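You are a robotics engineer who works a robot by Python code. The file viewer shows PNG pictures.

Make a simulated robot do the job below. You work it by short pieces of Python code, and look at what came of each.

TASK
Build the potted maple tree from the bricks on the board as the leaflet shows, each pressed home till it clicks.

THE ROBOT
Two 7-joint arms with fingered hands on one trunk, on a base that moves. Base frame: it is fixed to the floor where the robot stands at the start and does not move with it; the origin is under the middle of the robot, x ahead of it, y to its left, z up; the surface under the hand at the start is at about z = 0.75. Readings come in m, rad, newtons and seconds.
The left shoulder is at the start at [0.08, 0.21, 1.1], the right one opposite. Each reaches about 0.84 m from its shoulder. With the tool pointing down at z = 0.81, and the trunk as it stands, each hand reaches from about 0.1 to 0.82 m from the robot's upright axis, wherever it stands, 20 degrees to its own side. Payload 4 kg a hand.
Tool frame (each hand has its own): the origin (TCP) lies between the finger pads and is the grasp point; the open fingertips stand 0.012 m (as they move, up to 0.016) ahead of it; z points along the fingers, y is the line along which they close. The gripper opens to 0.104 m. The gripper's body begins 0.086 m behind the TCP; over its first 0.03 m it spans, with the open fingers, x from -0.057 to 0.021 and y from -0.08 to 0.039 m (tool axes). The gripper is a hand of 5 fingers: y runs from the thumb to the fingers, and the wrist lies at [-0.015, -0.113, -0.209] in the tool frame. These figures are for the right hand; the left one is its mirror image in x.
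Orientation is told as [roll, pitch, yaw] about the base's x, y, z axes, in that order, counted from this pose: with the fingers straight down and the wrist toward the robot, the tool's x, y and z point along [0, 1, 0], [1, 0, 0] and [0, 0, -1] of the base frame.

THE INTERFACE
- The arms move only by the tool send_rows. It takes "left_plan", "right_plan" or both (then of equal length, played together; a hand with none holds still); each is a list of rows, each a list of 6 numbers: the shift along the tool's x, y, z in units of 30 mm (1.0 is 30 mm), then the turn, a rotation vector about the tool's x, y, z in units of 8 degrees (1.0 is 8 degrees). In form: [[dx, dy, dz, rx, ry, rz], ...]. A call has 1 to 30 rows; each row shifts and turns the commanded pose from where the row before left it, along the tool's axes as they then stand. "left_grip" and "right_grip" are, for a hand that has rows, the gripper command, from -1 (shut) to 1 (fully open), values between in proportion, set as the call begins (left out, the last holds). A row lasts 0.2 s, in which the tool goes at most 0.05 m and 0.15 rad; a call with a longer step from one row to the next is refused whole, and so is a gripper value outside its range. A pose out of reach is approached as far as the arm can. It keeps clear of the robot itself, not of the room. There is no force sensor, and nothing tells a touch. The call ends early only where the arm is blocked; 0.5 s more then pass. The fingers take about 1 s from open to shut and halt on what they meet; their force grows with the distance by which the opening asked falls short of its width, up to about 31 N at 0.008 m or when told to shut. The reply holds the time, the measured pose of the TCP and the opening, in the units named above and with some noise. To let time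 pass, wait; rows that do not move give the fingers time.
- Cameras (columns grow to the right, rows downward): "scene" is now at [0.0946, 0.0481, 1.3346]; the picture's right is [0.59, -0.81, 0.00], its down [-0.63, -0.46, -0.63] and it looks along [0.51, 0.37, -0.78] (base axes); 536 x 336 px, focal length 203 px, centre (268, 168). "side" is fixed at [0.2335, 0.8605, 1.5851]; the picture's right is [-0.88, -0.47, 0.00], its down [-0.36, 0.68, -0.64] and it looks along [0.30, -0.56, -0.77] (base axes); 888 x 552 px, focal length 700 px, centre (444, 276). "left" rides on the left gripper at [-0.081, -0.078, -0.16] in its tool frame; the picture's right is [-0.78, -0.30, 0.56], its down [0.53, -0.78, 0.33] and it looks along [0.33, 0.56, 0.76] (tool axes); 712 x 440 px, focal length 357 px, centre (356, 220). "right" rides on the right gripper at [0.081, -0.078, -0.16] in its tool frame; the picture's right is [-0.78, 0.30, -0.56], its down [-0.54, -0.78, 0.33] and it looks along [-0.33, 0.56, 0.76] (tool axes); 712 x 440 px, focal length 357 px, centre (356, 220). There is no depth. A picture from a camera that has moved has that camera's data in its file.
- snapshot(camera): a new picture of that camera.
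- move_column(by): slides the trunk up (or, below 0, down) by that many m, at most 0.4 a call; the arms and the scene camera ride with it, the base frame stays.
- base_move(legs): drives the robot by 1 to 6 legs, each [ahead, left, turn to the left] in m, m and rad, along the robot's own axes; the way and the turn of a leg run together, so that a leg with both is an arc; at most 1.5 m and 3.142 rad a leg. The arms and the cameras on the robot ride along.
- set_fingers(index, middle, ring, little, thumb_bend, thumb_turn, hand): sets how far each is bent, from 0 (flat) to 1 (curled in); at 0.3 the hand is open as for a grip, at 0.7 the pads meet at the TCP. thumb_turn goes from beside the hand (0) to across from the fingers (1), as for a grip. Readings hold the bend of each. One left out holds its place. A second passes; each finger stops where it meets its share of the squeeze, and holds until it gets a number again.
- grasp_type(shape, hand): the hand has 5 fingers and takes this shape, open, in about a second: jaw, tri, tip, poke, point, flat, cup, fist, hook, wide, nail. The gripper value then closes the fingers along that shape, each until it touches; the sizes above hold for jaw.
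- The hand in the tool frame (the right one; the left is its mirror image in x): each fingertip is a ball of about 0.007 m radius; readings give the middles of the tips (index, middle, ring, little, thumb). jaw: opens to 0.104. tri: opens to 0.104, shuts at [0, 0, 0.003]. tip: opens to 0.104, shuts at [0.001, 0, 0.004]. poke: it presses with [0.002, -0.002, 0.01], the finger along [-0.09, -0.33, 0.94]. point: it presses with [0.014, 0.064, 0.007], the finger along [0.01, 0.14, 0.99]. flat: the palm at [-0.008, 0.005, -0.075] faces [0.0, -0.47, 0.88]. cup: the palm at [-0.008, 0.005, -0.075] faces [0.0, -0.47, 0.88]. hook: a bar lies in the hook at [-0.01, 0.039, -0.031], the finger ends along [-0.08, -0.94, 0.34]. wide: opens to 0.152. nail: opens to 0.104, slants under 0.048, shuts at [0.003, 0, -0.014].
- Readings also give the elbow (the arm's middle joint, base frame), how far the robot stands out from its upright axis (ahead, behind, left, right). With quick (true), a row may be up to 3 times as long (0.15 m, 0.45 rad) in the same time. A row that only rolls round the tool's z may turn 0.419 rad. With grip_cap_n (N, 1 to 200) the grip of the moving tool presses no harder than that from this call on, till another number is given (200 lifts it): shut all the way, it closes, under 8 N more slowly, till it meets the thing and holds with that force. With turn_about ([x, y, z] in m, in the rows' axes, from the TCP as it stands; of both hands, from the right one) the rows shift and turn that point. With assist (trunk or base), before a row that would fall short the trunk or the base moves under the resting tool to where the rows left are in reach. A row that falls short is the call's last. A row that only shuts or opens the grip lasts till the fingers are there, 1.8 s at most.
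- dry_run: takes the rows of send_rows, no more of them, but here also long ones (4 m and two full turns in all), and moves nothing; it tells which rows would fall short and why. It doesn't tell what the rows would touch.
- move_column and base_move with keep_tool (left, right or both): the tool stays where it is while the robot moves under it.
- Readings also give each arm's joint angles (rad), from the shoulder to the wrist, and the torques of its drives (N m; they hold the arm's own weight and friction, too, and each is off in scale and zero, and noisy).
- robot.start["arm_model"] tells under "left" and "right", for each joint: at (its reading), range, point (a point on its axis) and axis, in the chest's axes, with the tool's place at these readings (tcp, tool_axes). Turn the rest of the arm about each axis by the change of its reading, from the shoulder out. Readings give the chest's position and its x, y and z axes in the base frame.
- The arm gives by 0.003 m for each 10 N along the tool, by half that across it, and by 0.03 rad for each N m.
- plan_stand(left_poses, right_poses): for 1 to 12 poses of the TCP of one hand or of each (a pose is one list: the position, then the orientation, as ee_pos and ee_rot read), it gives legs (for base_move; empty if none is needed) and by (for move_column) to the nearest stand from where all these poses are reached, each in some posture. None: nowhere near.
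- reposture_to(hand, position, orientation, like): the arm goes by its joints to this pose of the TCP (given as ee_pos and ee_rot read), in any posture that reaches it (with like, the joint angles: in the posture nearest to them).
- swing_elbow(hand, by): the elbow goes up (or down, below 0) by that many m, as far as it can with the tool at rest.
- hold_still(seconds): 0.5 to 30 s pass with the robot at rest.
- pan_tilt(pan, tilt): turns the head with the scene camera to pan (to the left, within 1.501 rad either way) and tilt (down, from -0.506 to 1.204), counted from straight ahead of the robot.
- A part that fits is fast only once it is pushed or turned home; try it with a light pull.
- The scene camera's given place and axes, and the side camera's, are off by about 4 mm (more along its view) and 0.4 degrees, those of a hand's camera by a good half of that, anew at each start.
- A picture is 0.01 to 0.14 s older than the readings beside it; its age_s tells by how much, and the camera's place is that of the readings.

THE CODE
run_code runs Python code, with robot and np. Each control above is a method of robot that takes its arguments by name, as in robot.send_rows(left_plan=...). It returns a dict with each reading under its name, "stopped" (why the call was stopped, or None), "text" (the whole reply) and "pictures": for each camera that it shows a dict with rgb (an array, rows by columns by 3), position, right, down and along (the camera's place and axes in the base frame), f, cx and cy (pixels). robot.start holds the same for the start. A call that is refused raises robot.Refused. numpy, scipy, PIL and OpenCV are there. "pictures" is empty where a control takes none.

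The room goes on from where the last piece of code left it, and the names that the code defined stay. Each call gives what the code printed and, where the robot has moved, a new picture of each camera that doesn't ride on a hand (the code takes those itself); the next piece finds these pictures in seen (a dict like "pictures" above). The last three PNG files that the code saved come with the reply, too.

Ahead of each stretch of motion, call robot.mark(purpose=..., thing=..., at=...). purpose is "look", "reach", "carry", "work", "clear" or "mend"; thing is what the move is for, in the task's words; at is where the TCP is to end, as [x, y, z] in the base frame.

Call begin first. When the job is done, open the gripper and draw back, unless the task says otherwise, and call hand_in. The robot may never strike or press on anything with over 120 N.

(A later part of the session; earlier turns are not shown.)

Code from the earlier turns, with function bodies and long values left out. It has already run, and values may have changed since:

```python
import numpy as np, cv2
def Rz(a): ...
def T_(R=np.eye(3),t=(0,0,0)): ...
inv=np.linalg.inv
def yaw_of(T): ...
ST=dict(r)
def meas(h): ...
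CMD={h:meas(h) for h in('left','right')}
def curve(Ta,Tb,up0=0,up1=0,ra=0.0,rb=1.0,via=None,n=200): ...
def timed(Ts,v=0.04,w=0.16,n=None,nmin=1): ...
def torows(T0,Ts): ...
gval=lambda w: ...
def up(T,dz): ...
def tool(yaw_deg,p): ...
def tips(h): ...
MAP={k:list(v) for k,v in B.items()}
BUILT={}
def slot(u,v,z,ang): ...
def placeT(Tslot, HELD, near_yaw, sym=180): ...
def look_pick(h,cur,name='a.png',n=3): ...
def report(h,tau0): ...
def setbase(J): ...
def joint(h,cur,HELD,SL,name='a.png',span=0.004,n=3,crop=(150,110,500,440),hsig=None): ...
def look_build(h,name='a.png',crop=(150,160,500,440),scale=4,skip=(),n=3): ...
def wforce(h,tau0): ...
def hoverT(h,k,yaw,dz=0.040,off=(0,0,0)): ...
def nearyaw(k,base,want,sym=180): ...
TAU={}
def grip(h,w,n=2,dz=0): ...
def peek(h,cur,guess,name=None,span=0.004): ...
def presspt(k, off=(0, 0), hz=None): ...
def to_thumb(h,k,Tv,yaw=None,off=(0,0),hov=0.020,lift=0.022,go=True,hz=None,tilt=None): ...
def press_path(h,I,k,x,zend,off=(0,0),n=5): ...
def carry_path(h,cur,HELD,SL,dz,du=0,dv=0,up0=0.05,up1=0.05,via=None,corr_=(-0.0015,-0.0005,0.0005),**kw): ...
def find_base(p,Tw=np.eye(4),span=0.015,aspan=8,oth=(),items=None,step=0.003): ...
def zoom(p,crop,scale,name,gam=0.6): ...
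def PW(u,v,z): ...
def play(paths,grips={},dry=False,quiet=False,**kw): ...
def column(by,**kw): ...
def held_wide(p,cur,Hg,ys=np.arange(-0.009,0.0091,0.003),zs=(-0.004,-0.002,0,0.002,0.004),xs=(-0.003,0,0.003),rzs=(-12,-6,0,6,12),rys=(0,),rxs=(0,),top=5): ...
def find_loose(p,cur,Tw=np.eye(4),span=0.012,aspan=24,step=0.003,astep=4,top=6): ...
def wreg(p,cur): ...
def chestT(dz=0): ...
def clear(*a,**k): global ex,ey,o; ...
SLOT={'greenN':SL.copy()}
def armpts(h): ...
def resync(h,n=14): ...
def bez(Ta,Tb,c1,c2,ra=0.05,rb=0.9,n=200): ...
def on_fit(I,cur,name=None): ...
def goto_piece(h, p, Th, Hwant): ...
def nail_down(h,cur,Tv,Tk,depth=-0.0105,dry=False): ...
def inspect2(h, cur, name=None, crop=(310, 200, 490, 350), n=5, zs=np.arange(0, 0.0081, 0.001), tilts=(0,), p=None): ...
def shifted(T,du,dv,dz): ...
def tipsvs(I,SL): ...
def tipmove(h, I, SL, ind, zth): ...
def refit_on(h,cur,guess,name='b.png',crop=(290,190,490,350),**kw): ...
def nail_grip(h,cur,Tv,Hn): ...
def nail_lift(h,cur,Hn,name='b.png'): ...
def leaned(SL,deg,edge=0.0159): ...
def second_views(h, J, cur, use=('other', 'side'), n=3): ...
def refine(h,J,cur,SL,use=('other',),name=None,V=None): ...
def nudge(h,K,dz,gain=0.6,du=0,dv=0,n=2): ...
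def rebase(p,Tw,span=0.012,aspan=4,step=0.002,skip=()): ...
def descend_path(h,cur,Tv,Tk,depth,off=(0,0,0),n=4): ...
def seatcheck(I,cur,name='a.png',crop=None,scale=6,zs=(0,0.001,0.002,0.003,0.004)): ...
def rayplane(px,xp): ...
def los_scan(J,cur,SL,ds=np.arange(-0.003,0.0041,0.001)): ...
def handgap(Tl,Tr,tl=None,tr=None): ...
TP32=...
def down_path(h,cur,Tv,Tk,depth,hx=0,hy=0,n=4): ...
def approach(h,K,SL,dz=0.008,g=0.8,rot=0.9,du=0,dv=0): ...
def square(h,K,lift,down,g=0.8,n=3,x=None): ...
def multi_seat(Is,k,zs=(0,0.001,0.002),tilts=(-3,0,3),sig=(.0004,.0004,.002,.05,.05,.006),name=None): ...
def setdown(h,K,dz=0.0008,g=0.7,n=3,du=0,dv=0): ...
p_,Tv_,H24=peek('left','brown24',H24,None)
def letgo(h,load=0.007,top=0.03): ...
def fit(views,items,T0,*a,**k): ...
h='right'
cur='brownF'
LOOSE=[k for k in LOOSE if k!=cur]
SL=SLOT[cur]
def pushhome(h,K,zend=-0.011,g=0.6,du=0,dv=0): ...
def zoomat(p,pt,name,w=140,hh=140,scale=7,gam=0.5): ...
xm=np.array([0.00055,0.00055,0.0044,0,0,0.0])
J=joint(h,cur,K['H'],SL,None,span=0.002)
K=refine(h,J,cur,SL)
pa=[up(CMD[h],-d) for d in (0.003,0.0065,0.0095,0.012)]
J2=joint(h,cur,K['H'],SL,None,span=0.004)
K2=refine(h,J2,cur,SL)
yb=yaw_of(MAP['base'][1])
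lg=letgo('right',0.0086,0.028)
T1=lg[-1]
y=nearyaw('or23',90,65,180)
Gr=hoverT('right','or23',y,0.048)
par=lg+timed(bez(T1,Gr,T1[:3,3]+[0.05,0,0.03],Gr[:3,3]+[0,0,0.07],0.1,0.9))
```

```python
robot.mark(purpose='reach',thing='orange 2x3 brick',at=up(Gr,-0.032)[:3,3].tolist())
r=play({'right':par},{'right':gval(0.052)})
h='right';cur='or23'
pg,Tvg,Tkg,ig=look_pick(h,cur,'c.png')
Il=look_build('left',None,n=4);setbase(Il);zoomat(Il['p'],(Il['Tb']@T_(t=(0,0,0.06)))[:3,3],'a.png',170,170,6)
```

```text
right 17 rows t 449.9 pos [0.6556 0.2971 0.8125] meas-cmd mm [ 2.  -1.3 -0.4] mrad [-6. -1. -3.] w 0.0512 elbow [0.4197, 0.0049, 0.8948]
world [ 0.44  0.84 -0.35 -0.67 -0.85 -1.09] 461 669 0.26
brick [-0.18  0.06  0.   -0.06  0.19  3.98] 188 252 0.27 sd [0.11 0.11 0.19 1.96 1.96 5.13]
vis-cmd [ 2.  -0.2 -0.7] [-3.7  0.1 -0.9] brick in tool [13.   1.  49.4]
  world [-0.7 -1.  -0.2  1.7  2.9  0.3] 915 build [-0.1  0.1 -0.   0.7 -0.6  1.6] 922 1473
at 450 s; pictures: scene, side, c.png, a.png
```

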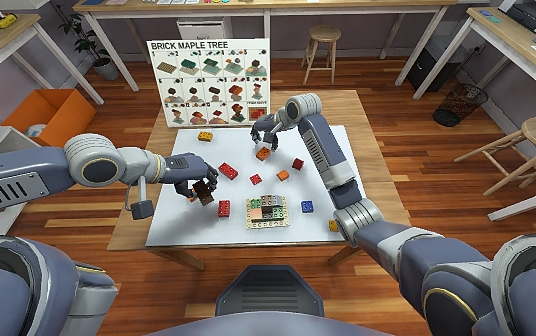

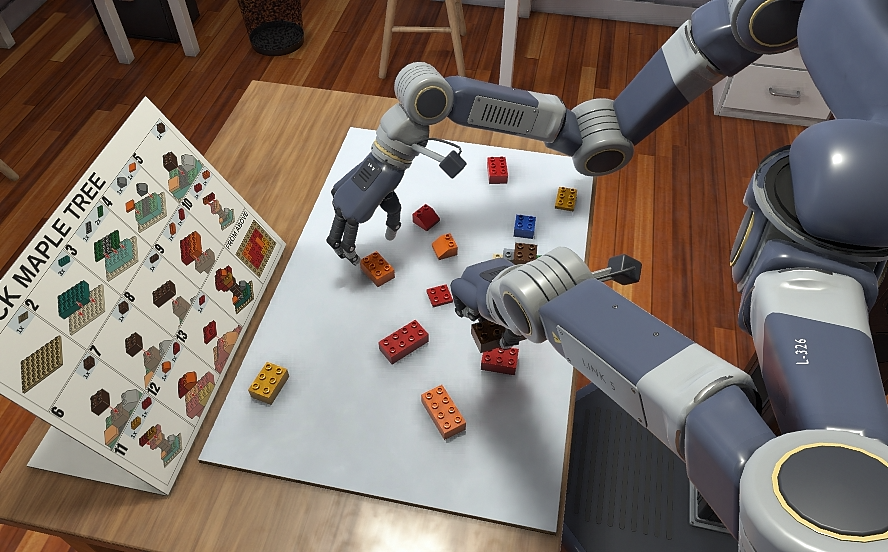

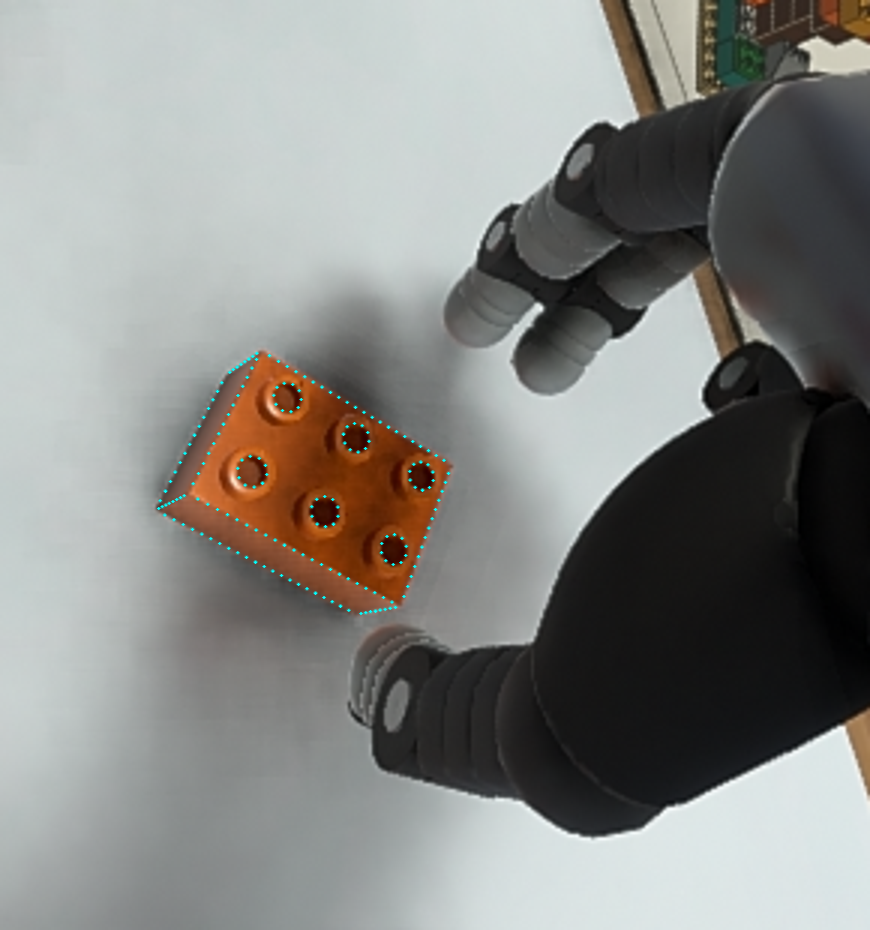

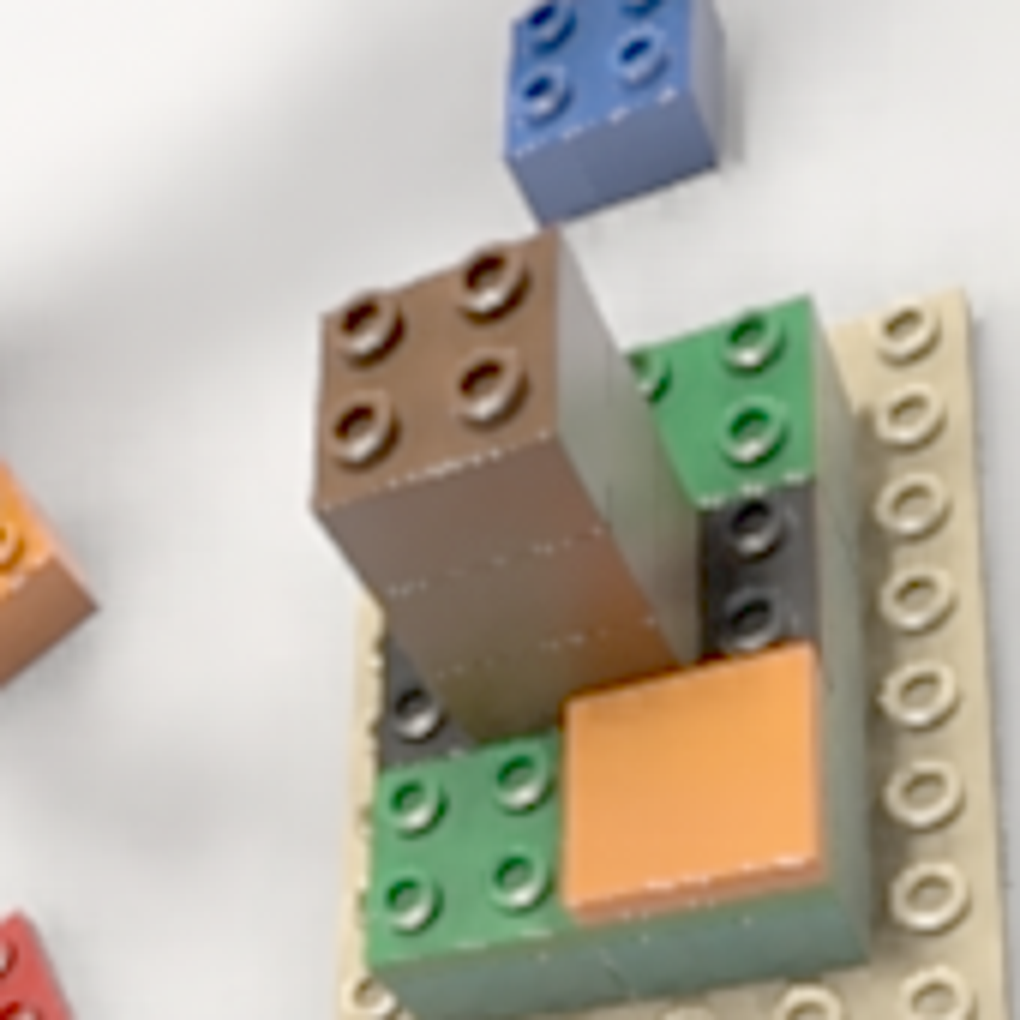

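```python
def pick(h,cur,Tv,Tk,depth,hx,hy,W=0.032,name='a.png',what=None):
    pa,Hh=down_path(h,cur,Tv,Tk,depth,hx=hx,hy=hy);c=clear(h,pa,tp=tips(h),skip=(cur,));print(c)
    if c[0][0]<0: raise RuntimeError('not clear')
    r=play({h:pa});TAU[h]=ST[h+'_joint torques']
    grip(h,W-0.005,2);p_,Tv_,Hh=peek(h,cur,Hh,None)
    robot.mark(purpose='carry',thing=what or cur,at=up(CMD[h],0.018)[:3,3].tolist())
    r=play({h:[up(CMD[h],d) for d in (0.0005,0.002,0.008,0.018)]},{h:gval(W-0.014)});report(h,TAU[h]);p_,Tv_,Hh=peek(h,cur,Hh,name)
    return Hh
HO=pick(h,cur,Tvg,Tkg,0.0163,0.009,-0.0008,what='orange 2x3 brick')
```

```text
[(50.3, 'oslope', 3.0), (63.7, 'rslope', 3.0), (73.5, 'redpl', 3.0), (94.3, 'brownF', 3.0)]
right 4 rows t 451.1 pos [0.6524 0.3018 0.7786] meas-cmd mm [ 1.6  0.2 -1.1] mrad [-1. -0.  1.] w 0.0512 elbow [0.4081, 0.0013, 0.8867]
right 2 rows t 452.8 pos [0.6523 0.3017 0.7787] meas-cmd mm [ 1.5  0.1 -1. ] mrad [-1. -0.  1.] w 0.0281 elbow [0.4081, 0.0013, 0.8867]
 w 0.0281 tips [[8.5, 20.2, 4.0], [-8.7, 20.0, 2.4], [-0.4, -22.9, 2.3]] F tool [-0.  -0.2 -0.2]
 in tool [ 8.6 -1.4 15.9] over board 0.9 tilt [-0.3 -0.3] 150 224 tcp over board 16.7
right 4 rows t 454.3 pos [0.6533 0.3015 0.797 ] meas-cmd mm [ 2.5 -0.1 -0.7] mrad [-1. -0.  1.] w 0.0231 elbow [0.4131, 0.0048, 0.8899]
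 w 0.0231 tips [[8.9, 19.3, 3.9], [-7.5, 19.4, 3.5], [0.2, -20.7, 2.9]] F tool [ 0.  -0.4 -0.3]
 in tool [ 8.9 -1.6 16.2] over board 17.6 tilt [ 0.3 -0.5] 153 218 tcp over board 33.9
at 454 s; pictures: scene, side, a.png
```

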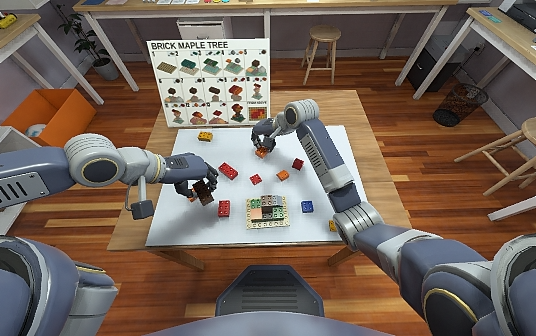

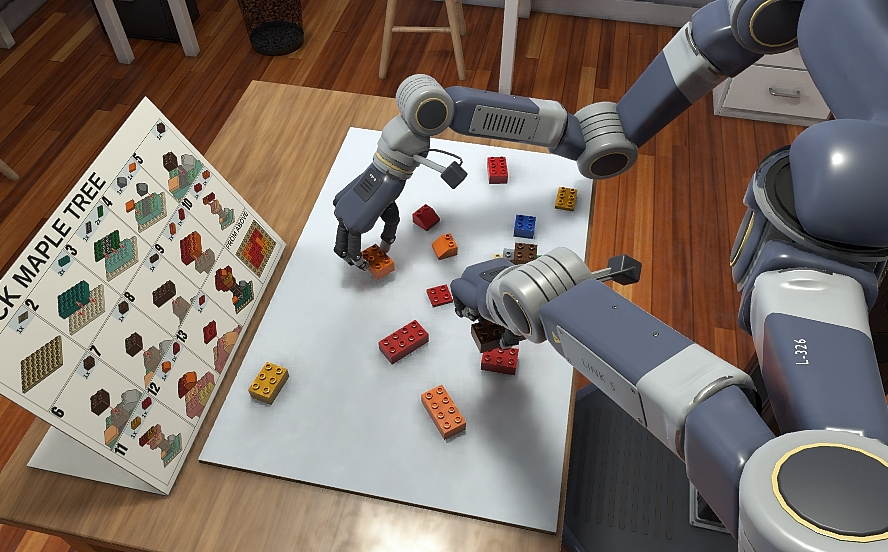

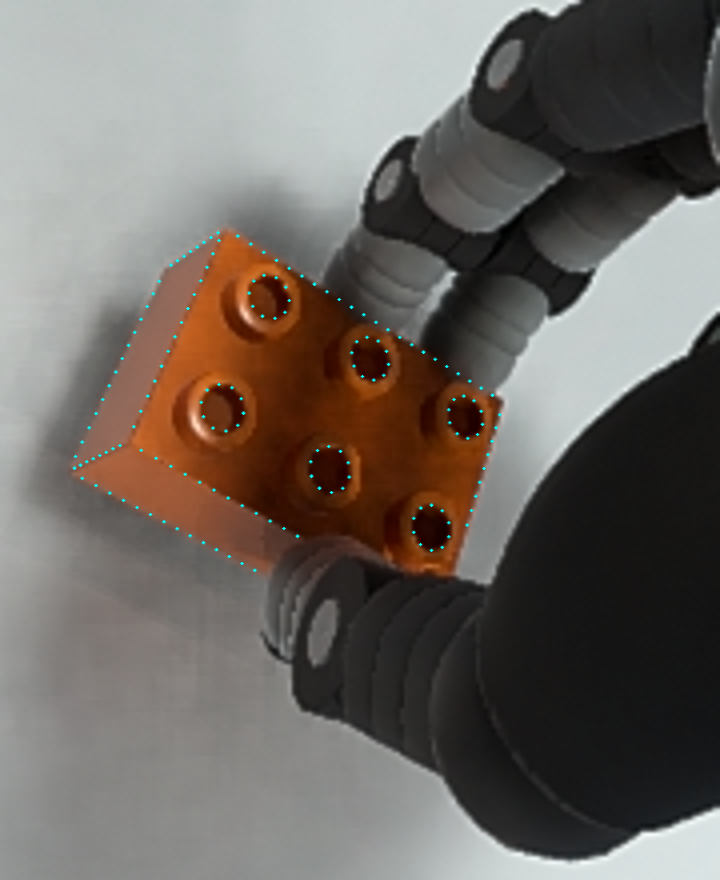

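```python
LOOSE=[k for k in LOOSE if k!='or23']
h='left';cur='brown24'
Tt,a=placeT(MAP['base'][1]@SLOT[cur],H24,18,180);SLOT[cur]=SLOT[cur]@T_(Rz(np.radians(a)));SL=SLOT[cur]
Gl=MAP['base'][1]@T_(t=(0,0,0.016))@SL@inv(H24);Gl[:3,3]-=np.array((0.0,-0.0005,0.001))
pl_=timed(bez(CMD[h],Gl,CMD[h][:3,3]+[0.02,-0.05,0.02],Gl[:3,3]+[0,0.02,0.035],0.0,0.9),v=0.03)
WAITR=tool(yb+90+55,PW(0.19,0.04,0.15))
par=timed(bez(CMD['right'],WAITR,CMD['right'][:3,3]+[0,0,0.09],WAITR[:3,3]+[0.08,0.02,0],0.15,1.0));print(len(pl_),len(par))
n=max(len(par),len(pl_)+2);pal=[CMD[h]]*(n-len(pl_))+pl_;par=par+[par[-1]]*(n-len(par))
print(clear('left',pal,held=(MAP[cur][0],H24),tp=tips('left')),clear('right',par,held=(MAP['or23'][0],HO),tp=tips('right')),handgap(pal,par))
play({'left':pal+[up(Gl,-0.028)],'right':par+[par[-1]]},dry=True)
def probe(h,base,Ts):
    rows=[];T=base[-1]
    for G in Ts: rows+=timed(curve(T,G,0,0),v=0.045,w=0.14);T=G
    rows=(base+rows);rr=torows(CMD[h],rows[:30]) if False else None
    play({h:rows[:30]},dry=True)
probe('left',pal,[tool(yb+90,PW(0.02,0,0.15)),tool(yb+90,PW(0.016,-0.016,0.19)),tool(yb,PW(-0.016,0,0.15))])
probe('right',par,[tool(yb+90,PW(-0.016,0.016,0.17)),tool(yb+90,PW(0.0,0.0,0.21))])
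```

```text
13 10
[(10.7, 'brownF', 14.0), (29.9, 'brownR', 14.0), (49.1, 'brownN', 14.0), (49.1, 'grey', 14.0)] [(57.3, 'redpl', 0.0), (65.4, 'oslope', 1.5), (74.1, 'rslope', 2.5), (92.6, 'red24', 0.0)] (68, 14, [-85.0, -85.0, -168.0, 32.0], [85.0, -85.0, -168.0, 32.0])
16 rows every row is in reach
left fingertips at the last pose, as now bent (base frame): [[0.458, 0.235, 0.849], [0.453, 0.251, 0.85], [0.423, 0.258, 0.919], [0.418, 0.269, 0.924], [0.417, 0.228, 0.85]]
right fingertips at the last pose, as now bent (base frame): [[0.536, 0.089, 0.908], [0.552, 0.085, 0.908], [0.562, 0.057, 0.977], [0.574, 0.054, 0.982], [0.534, 0.048, 0.909]]
30 rows every row is in reach
left fingertips at the last pose, as now bent (base frame): [[0.438, 0.219, 0.92], [0.45, 0.231, 0.921], [0.445, 0.259, 0.99], [0.453, 0.268, 0.995], [0.415, 0.253, 0.922]]
30 rows every row is in reach
right fingertips at the last pose, as now bent (base frame): [[0.453, 0.249, 0.968], [0.459, 0.233, 0.968], [0.442, 0.209, 1.037], [0.446, 0.198, 1.042], [0.419, 0.228, 0.969]]
at 454 s; pictures: scene, side
```

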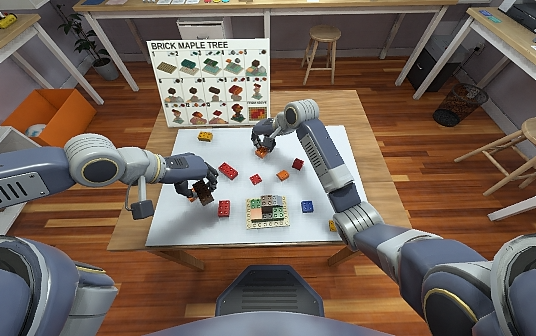

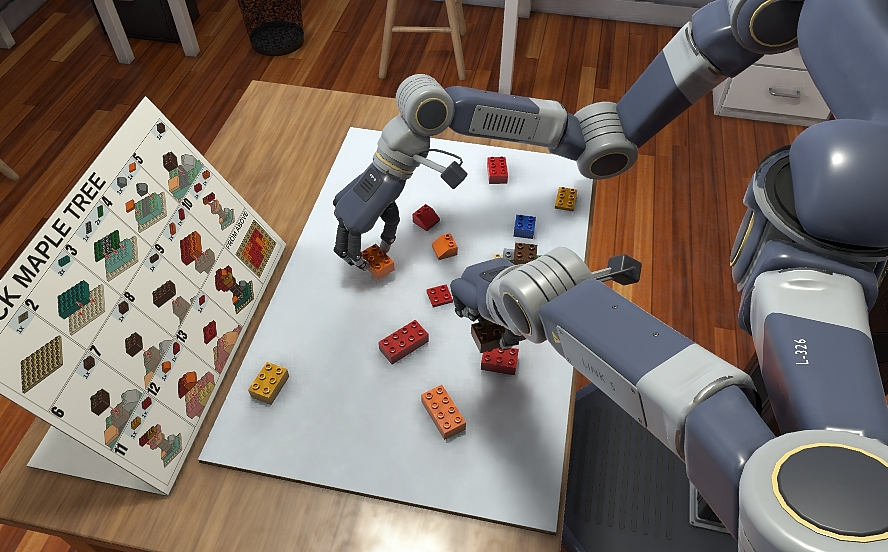

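```python
robot.mark(purpose='carry',thing='brown 2x4 brick',at=Gl[:3,3].tolist())
r=play({'left':pal,'right':par});TAU[h]=ST[h+'_joint torques']
J=joint(h,cur,H24,SL,'a.png',crop=(190,170,440,420));K=refine(h,J,cur,SL,name='b.png')
```

```text
left 15 rows t 458.5 pos [0.4366 0.237  0.8817] meas-cmd mm [-0.3  0.9  1.7] mrad [ 7.  1. -1.] w 0.0241 elbow [0.4205, 0.4882, 1.1483]
right 15 rows t 458.5 pos [0.5411 0.0685 0.9133] meas-cmd mm [ 2.8 -0.1  0.6] mrad [2. 0. 0.] w 0.0235 elbow [0.3709, -0.1135, 0.8734]
  world [-0.14 -0.22 -0.22  0.13  1.39 -0.96] 584 769 0.27 sd [0.18 0.23 0.27 1.49 1.58 0.65]
  build [ 0.15 -0.11 -0.1  -0.74  0.48  0.62] 708 1223 0.28 sd [0.08 0.1  0.29 1.96 2.03 1.5 ]
  held [ 0.35 -0.44 -0.11 -1.09  7.31 13.56] 150 224 0.29 sd [ 0.28  0.47  0.83 12.24  9.24  6.08]
  in tool [-1.5 -0.6 12.8] [-0.06  0.42  0.78]
held vs seat (u,v,z mm; deg): [-0.79 -0.52 16.27] [0.14 0.8  0.71]
   other [-0.1 -0.  -0.7 -0.8 -0.1 -1.9] 1678 build [-0.  -0.1  0.1 -0.  -0.   0.9] 848 1208
   [(-3, 278), (-2, 284), (-1, 289), (0, 288), (1, 294), (2, 290), (3, 292), (4, 288)]
  multi 294 433 sd [0.14 0.16 0.3  7.85 7.31 4.6 ] in tool [-1.4 -0.5 13.1]
held vs seat (u,v,z mm; deg): [-0.85 -0.34 15.99] [0.07 0.62 0.55]
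at 459 s; pictures: scene, side, a.png, b.png
```

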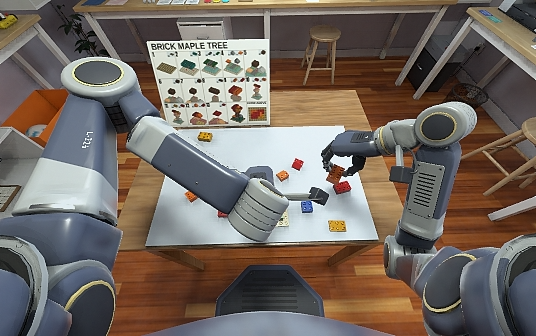

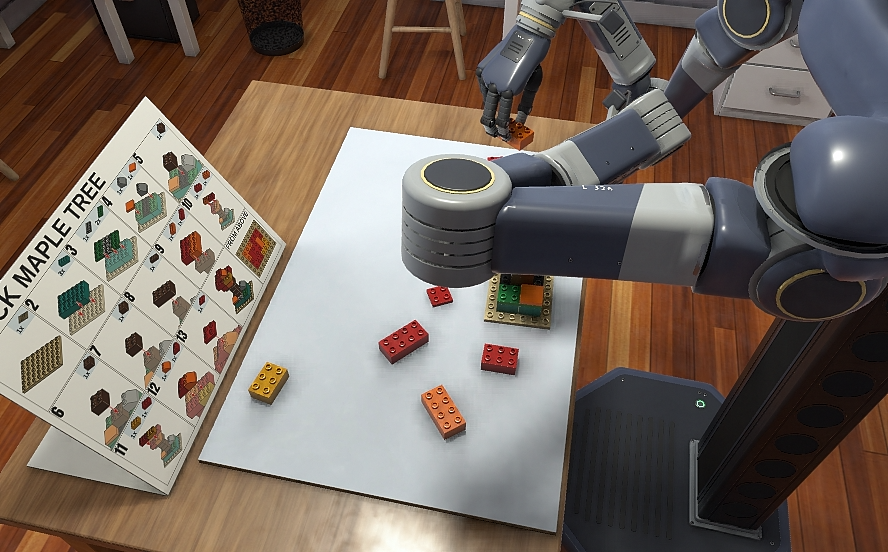

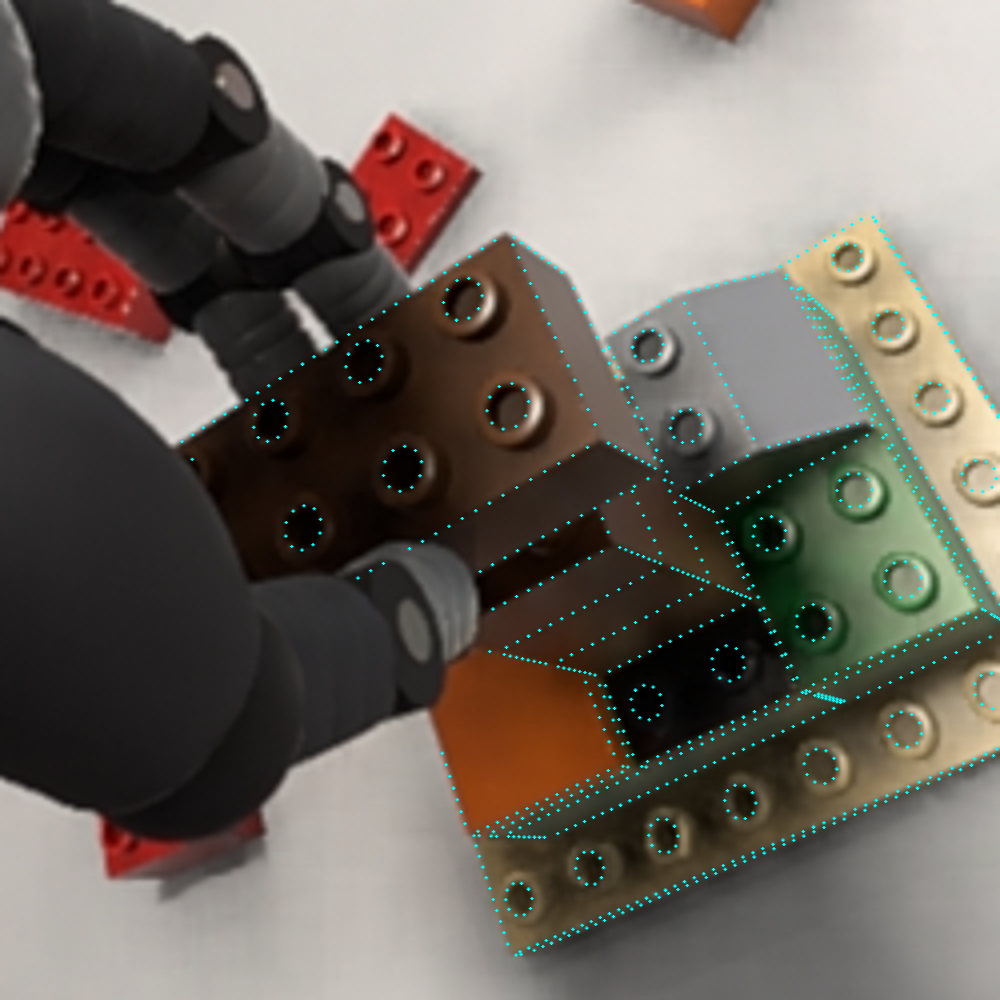

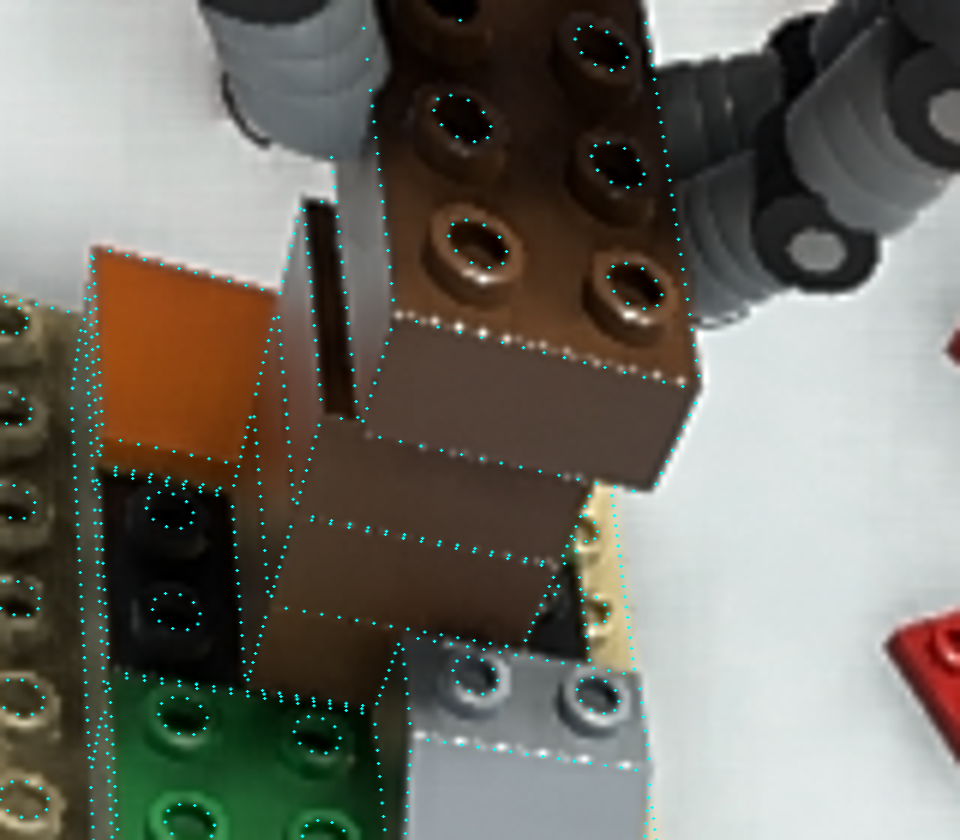

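```python
def meas2(h,cur,H,SL,span=0.002,use=('other',)):
    J=joint(h,cur,H,SL,None,span=span)
    try: K=refine(h,J,cur,SL,use=use)
    except Exception as e: K=dict(J);print('no second view',e)
    K['x1']=J['x'].copy();K['x']=(K['x']*2+J['x'])/3;print('  => ',np.round(K['x'][:3]*1000,2),np.round(np.degrees(K['x'][3:]),2),'meas-cmd',np.round((meas(h)[:3,3]-CMD[h][:3,3])*1000,1));return K
r=play({h:approach(h,K,SL,dz=0.0062,g=0.9,rot=0.8)});TAU[h]=ST[h+'_joint torques']
K=meas2(h,cur,K['H'],SL)
```

```text
left 3 rows t 459.5 pos [0.4364 0.2361 0.872 ] meas-cmd mm [-1.   0.5  1.8] mrad [ 9.  2. -3.] w 0.0241 elbow [0.4207, 0.4871, 1.1438]
  world [-0.2  -0.19 -0.54 -0.9   0.32 -0.75] 564 737 0.25 sd [0.16 0.21 0.26 1.45 1.51 0.64]
  build [ 0.16 -0.13  0.02 -1.25  0.47  0.74] 679 1174 0.29 sd [0.08 0.09 0.29 2.07 2.18 1.47]
  held [ 0.21 -0.37  0.53  0.43  1.42  2.67] 150 223 0.28 sd [ 0.26  0.44  0.78 11.65  9.47  6.02]
  in tool [-1.6 -0.8 12.6] [0.02 0.08 0.15]
held vs seat (u,v,z mm; deg): [ 0.11 -0.91  6.59] [-0.05  0.24  0.18]
   other [-0.2  0.  -0.9 -0.9 -1.  -1.9] 1652 build [-0.  -0.1  0.1 -0.  -0.   0.7] 816 1180
   [(-3, 209), (-2, 306), (-1, 310), (0, 307), (1, 308), (2, 305), (3, 299), (4, 299)]
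  multi 310 469 sd [0.15 0.15 0.28 7.8  7.32 4.4 ] in tool [-1.5 -0.5 12.9]
held vs seat (u,v,z mm; deg): [ 0.02 -0.58  6.24] [0.05 0.24 0.04]
  =>  [ 0.05 -0.69  6.35] [0.02 0.24 0.09] meas-cmd [-1.   0.5  1.8]
at 460 s; pictures: scene, side
```

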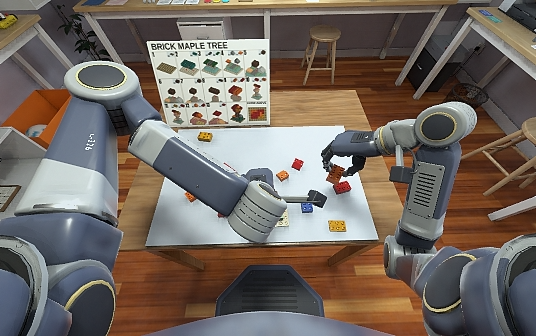

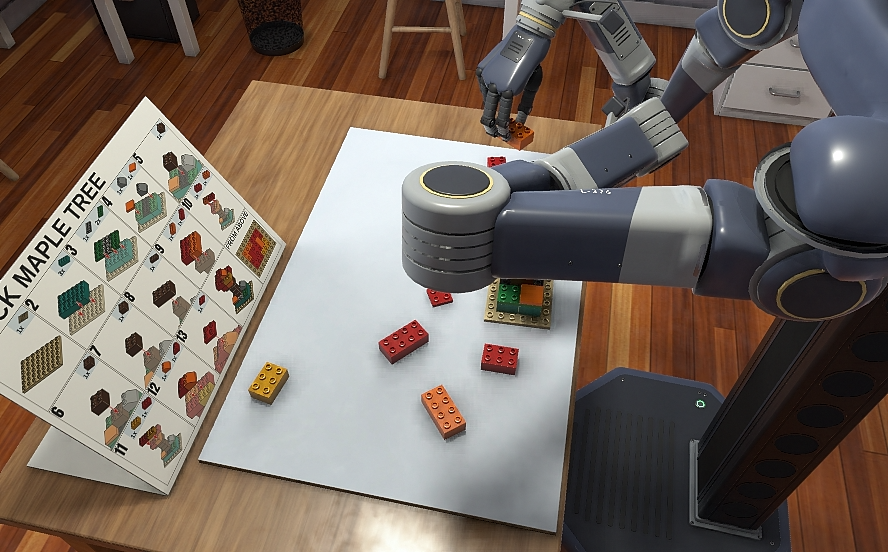

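```python
r=play({h:setdown(h,K,dz=0.0018,g=0.9)});print('F',np.round(wforce(h,TAU[h]),1))
K=meas2(h,cur,K['H'],SL);zoomat(K['p'],(K['Tb']@SL)[:3,3],'a.png')
```

```text
left 3 rows t 460.4 pos [0.4387 0.2363 0.8682] meas-cmd mm [0.8 0.4 2.6] mrad [10. -2. -0.] w 0.0242 elbow [0.4216, 0.4873, 1.1386]
F [-0.1  2.3  6.7]
  world [-0.51 -1.28 -0.88 -1.12  0.88 -0.74] 563 747 0.26 sd [0.15 0.21 0.24 1.5  1.44 0.64]
  build [ 0.22 -0.14  0.01 -0.9   0.44  0.65] 677 1174 0.28 sd [0.08 0.09 0.28 2.03 2.1  1.44]
  held [ -0.09  -0.03   0.82 -10.99   1.55  -1.17] 142 218 0.28 sd [ 0.27  0.48  0.82 12.45  9.42  6.1 ]
  in tool [-1.4 -0.6 12.1] [-0.63  0.09 -0.07]
held vs seat (u,v,z mm; deg): [-0.25  0.73  4.43] [-0.35  0.27  0.03]
   other [-0.6  0.7 -0.5 -0.7 -0.4 -0.4] 1644 build [-0.  -0.   0.1 -0.  -0.   1. ] 799 1164
   [(-3, 292), (-2, 300), (-1, 302), (0, 300), (1, 298), (2, 298), (3, 297), (4, 298)]
  multi 302 468 sd [0.14 0.14 0.27 7.92 6.83 4.21] in tool [-1.4 -0.6 12.2]
held vs seat (u,v,z mm; deg): [-0.28  0.78  4.37] [-0.62  0.31 -0.07]
  =>  [-0.27  0.76  4.39] [-0.53  0.3  -0.04] meas-cmd [0.8 0.4 2.6]
at 460 s; pictures: scene, side, a.png
```

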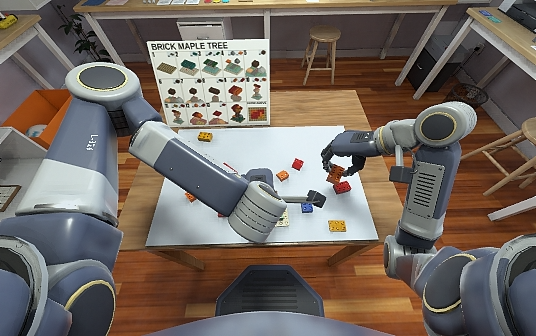

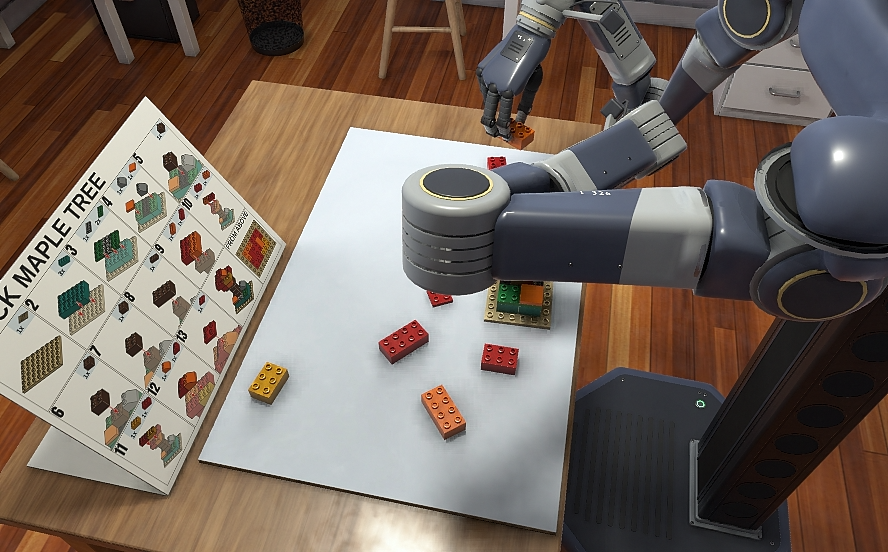

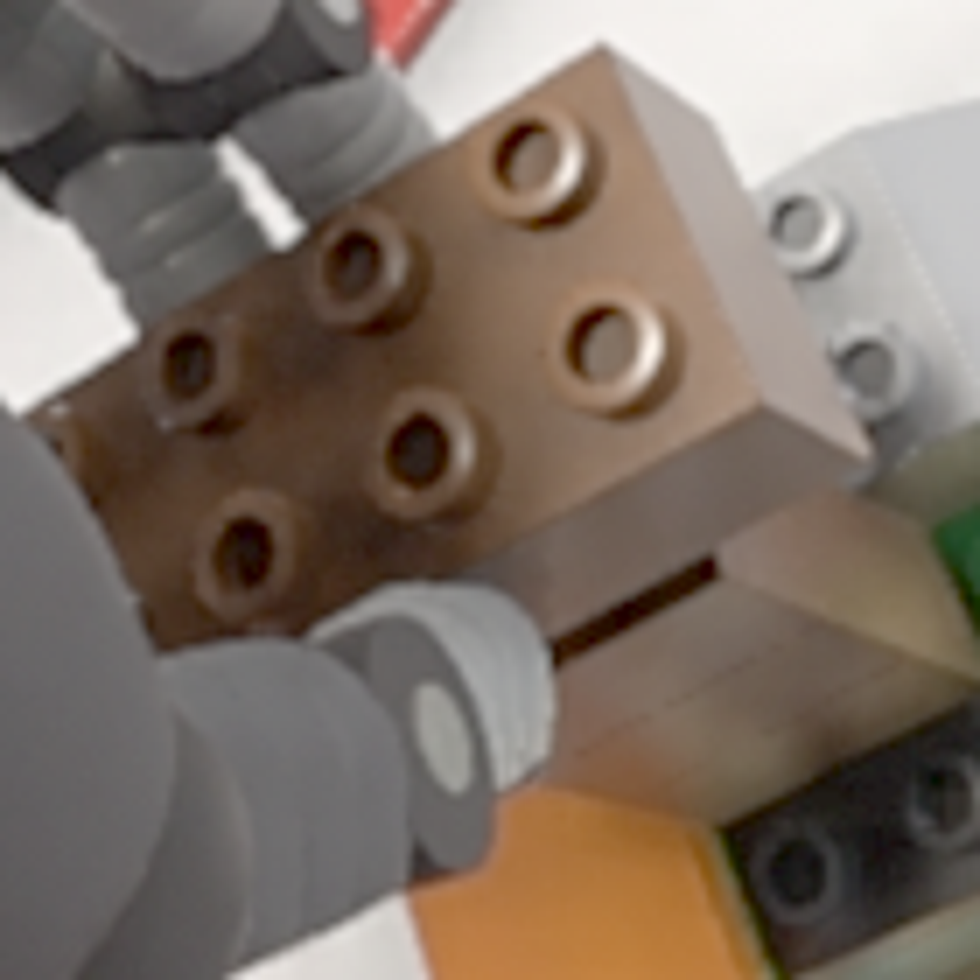

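```python
r=play({h:square(h,K,0.0022,0.0,g=1.0,n=2)});print('F',np.round(wforce(h,TAU[h]),1))
K=meas2(h,cur,K['H'],SL);zoomat(K['p'],(K['Tb']@SL)[:3,3],'a.png')
```

```text
left 4 rows t 461.2 pos [0.4386 0.236  0.8683] meas-cmd mm [1.3 0.7 2.7] mrad [10. -2. -1.] w 0.0242 elbow [0.4211, 0.4865, 1.1419]
F [-0.9  1.5  5.9]
  world [-0.53 -1.35 -0.98 -1.16  0.95 -0.88] 568 748 0.26 sd [0.16 0.21 0.24 1.5  1.44 0.65]
  build [ 0.22 -0.14 -0.02 -0.94  0.54  0.8 ] 691 1178 0.3 sd [0.08 0.1  0.29 2.06 2.12 1.48]
  held [ 0.06 -0.18  0.14  3.04 -1.04  2.74] 141 218 0.28 sd [ 0.27  0.49  0.82 12.48  9.41  6.21]
  in tool [-1.5 -0.7 12. ] [ 0.17 -0.06  0.16]
held vs seat (u,v,z mm; deg): [-0.04  0.41  4.69] [-0.5   0.27  0.09]
   other [-0.7  0.7 -0.5 -0.7 -0.6 -0.5] 1629 build [-0.  -0.   0.1 -0.  -0.   0.9] 794 1166
   [(-3, 272), (-2, 299), (-1, 301), (0, 301), (1, 302), (2, 302), (3, 302), (4, 301)]
  multi 302 469 sd [0.15 0.14 0.27 8.04 7.   4.2 ] in tool [-1.3 -0.4 12.6]
held vs seat (u,v,z mm; deg): [-0.21  0.76  4.15] [-0.61  0.19 -0.12]
  =>  [-0.15  0.64  4.33] [-0.58  0.22 -0.05] meas-cmd [1.3 0.7 2.7]
at 461 s; pictures: scene, side, a.png
```

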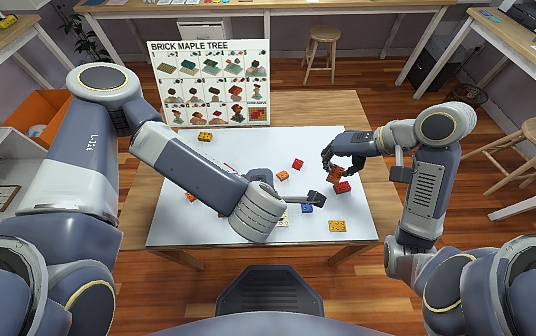

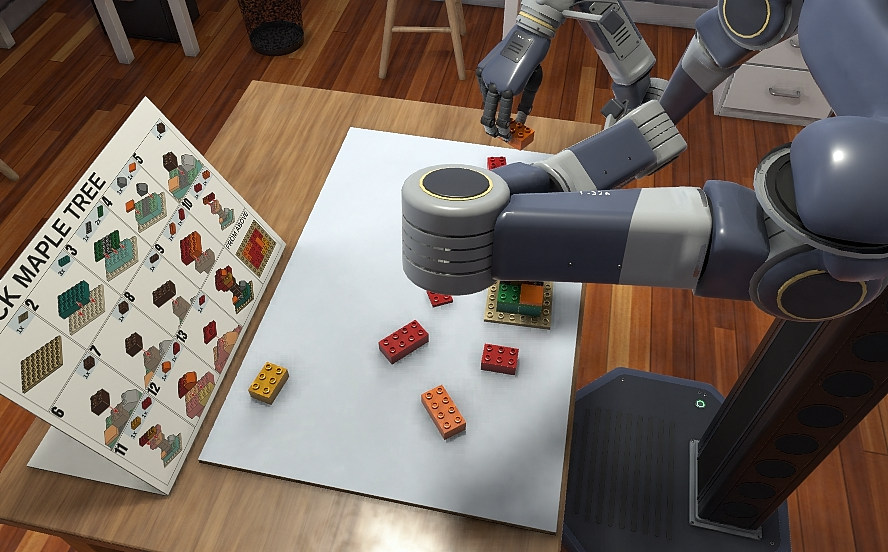

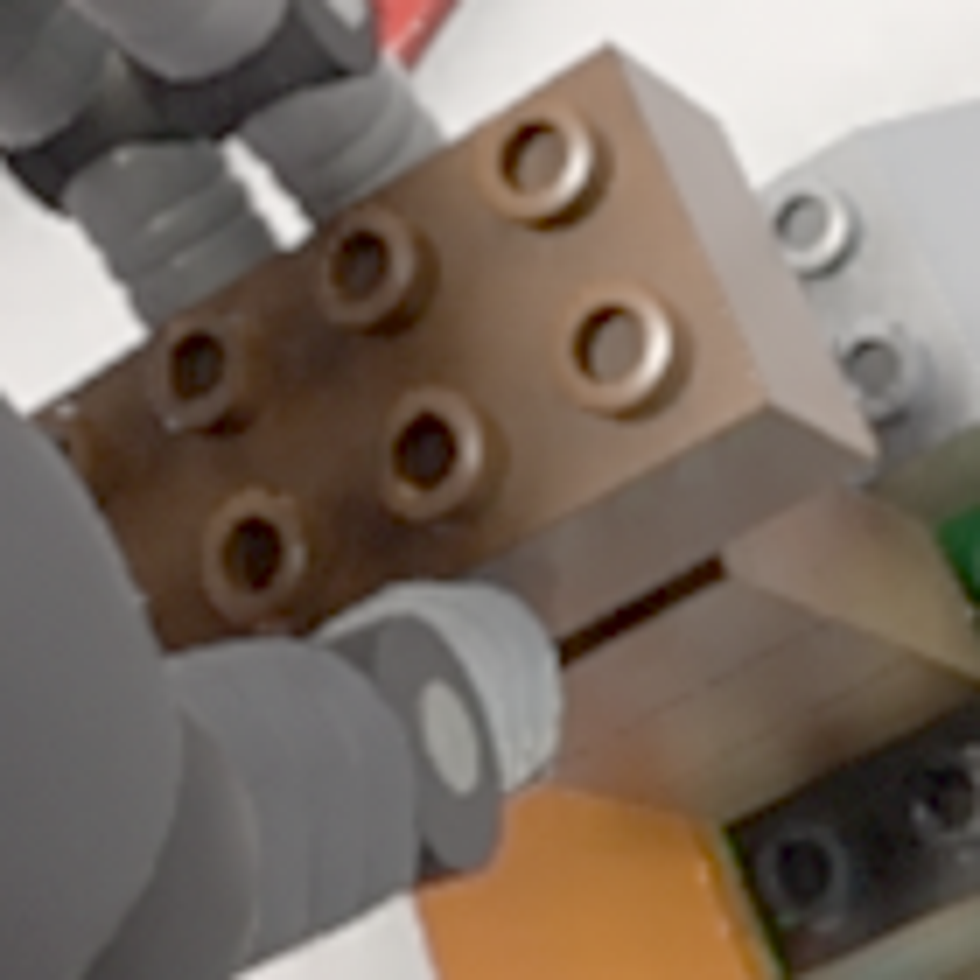

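```python
T0=CMD[h];pa=[shifted(T0,0.0001,-0.0005,z) for z in (0.0012,0.0024,0.0034,0.0017,0.0)]
r=play({h:pa});print('F',np.round(wforce(h,TAU[h]),1))
K=meas2(h,cur,K['H'],SL);zoomat(K['p'],(K['Tb']@SL)[:3,3],'a.png')
```

```text
left 5 rows t 462.5 pos [0.4368 0.2356 0.8685] meas-cmd mm [-0.1  0.5  2.9] mrad [ 9. -0. -1.] w 0.0242 elbow [0.4228, 0.4894, 1.1406]
F [ 0.8 -0.   3.2]
  world [-0.7   0.35 -1.2  -0.54  0.93  0.73] 564 735 0.26 sd [0.15 0.2  0.24 1.46 1.43 0.63]
  build [ 0.59 -0.41 -0.06 -0.88  0.59 -2.56] 688 1172 0.3 sd [0.08 0.09 0.28 2.05 2.23 1.47]
  held [ 0.36 -0.42  0.26  7.7  -4.85  9.54] 146 219 0.27 sd [ 0.26  0.45  0.77 11.68  9.25  6.07]
  in tool [-1.7 -0.7 12.3] [ 0.44 -0.28  0.55]
held vs seat (u,v,z mm; deg): [ 0.16 -0.41  3.9 ] [-0.28 -0.08  0.55]
   other [-0.6  0.7 -0.5 -0.7 -0.4 -0.6] 1644 build [-0.  -0.1  0.1 -0.  -0.   0.5] 800 1163
   [(-3, 224), (-2, 308), (-1, 309), (0, 311), (1, 310), (2, 309), (3, 305), (4, 300)]
  multi 311 470 sd [0.14 0.14 0.26 7.71 6.52 4.02] in tool [-1.6 -0.4 12.7]
held vs seat (u,v,z mm; deg): [ 0.02 -0.1   3.51] [-0.23 -0.01  0.39]
  =>  [ 0.07 -0.2   3.64] [-0.25 -0.03  0.44] meas-cmd [-0.1  0.5  2.9]
at 463 s; pictures: scene, side, a.png
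```

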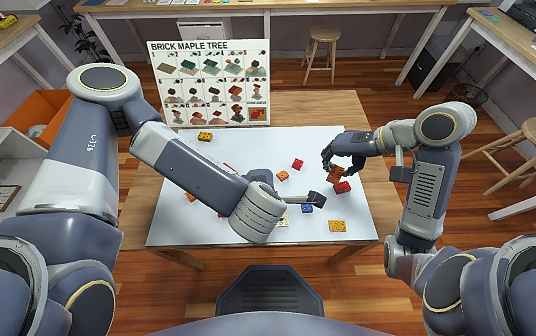

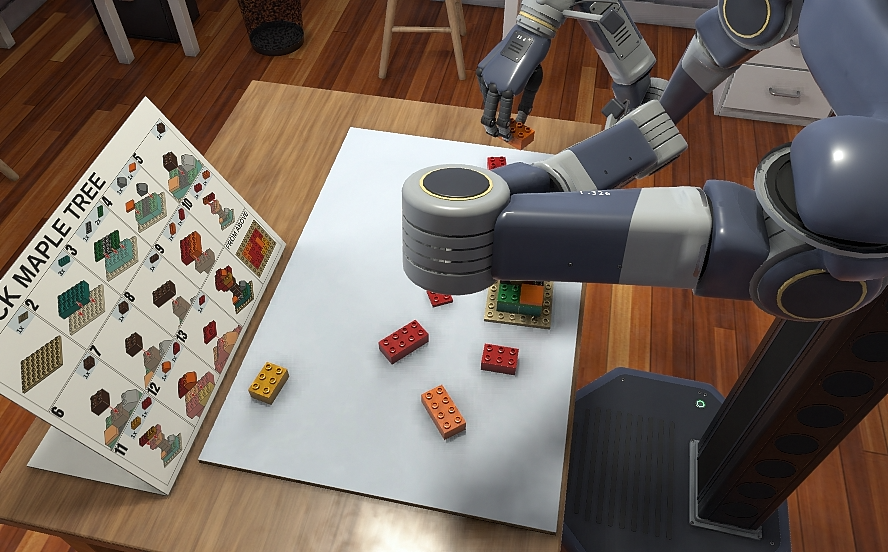

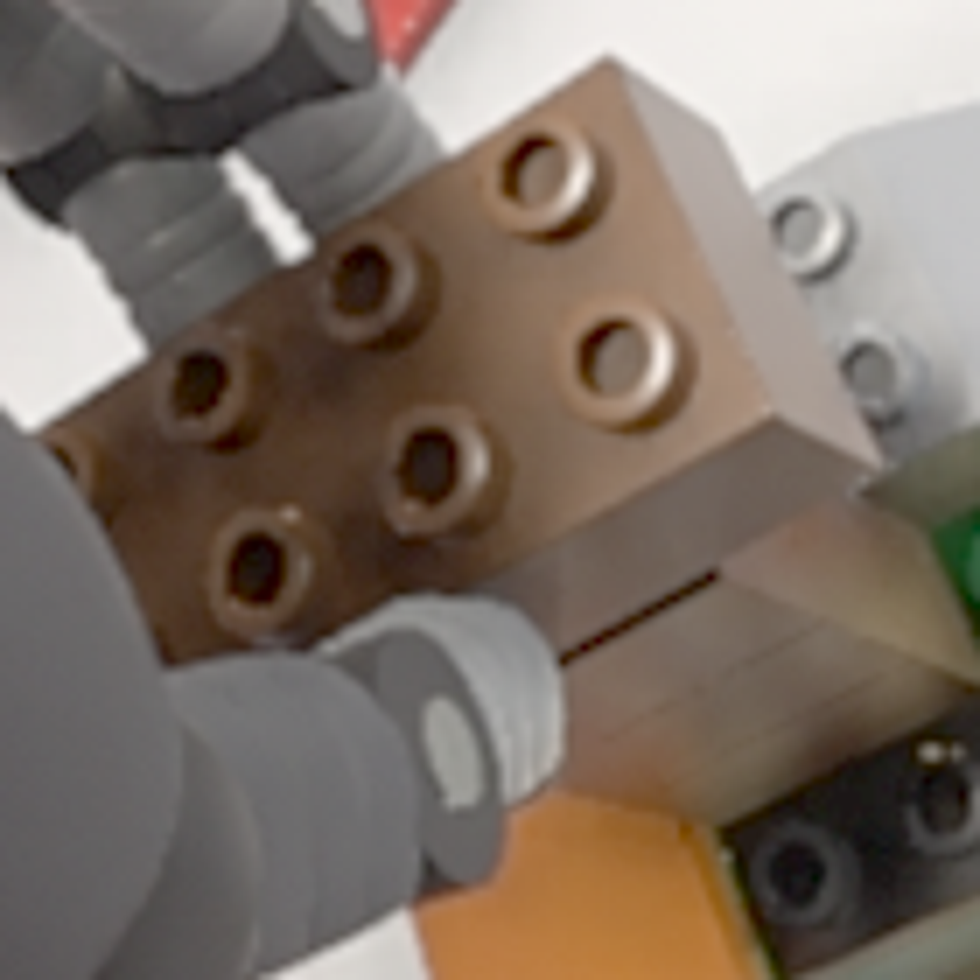

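```python
def push(h,cur,K,SL,d=0.0125,what=None,use=('other',)):
    pa=[up(CMD[h],-d*f) for f in (0.25,0.53,0.79,1.0)]
    robot.mark(purpose='work',thing=what or cur,at=pa[-1][:3,3].tolist())
    setbase(K);r=play({h:pa});print('F',np.round(wforce(h,TAU[h]),1),'w',ST[h+'_gripper_width'])
    K2=meas2(h,cur,K['H'],SL,span=0.004,use=use)
    zoomat(K2['p'],(K2['Tb']@SL)[:3,3],'a.png',170,150,6)
    if 'V' in K2: zoomat(K2['V'][0],(K2['Tb']@SL)[:3,3],'b.png',170,150,6)
    return K2
K2=push(h,cur,K,SL,what='brown 2x4 brick')
```

```text
left 4 rows t 463.8 pos [0.4378 0.2343 0.8634] meas-cmd mm [ 0.9 -0.8 10.3] mrad [ 8. -6.  1.] w 0.0252 elbow [0.4202, 0.4878, 1.1367]
F [-1.7 -0.7 21. ] w 0.0252
  world [-1.11  0.01 -0.47 -0.96  1.19 -1.07] 552 738 0.27 sd [0.15 0.19 0.24 1.43 1.43 0.64]
  build [-0.01  0.02  0.01 -0.42  0.42 -0.39] 664 1151 0.3 sd [0.08 0.1  0.28 2.31 2.23 1.47]
  held [-0.36 -0.47 -0.05 -5.62  5.28 -1.46] 140 222 0.28 sd [ 0.3   0.54  0.88 12.82  9.59  6.33]
  in tool [-1.2 -0.9 10.7] [-0.32  0.3  -0.08]
held vs seat (u,v,z mm; deg): [ 0.21 -0.03  0.1 ] [-0.24  0.1   0.41]
   other [-0.6  0.7 -0.6 -0.4 -0.  -0.4] 1635 build [-0.  -0.   0.1 -0.  -0.   1. ] 783 1118
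   [(-3, 290), (-2, 317), (-1, 315), (0, 315), (1, 319), (2, 316), (3, 310), (4, 311)]
  multi 319 498 sd [0.15 0.14 0.25 8.6  5.94 3.87] in tool [-1.1 -0.8 10.9]
held vs seat (u,v,z mm; deg): [ 0.12  0.12 -0.08] [0.03 0.22 0.34]
  =>  [ 0.15  0.07 -0.02] [-0.06  0.18  0.36] meas-cmd [ 0.9 -0.8 10.3]
at 464 s; pictures: scene, side, a.png, b.png
```

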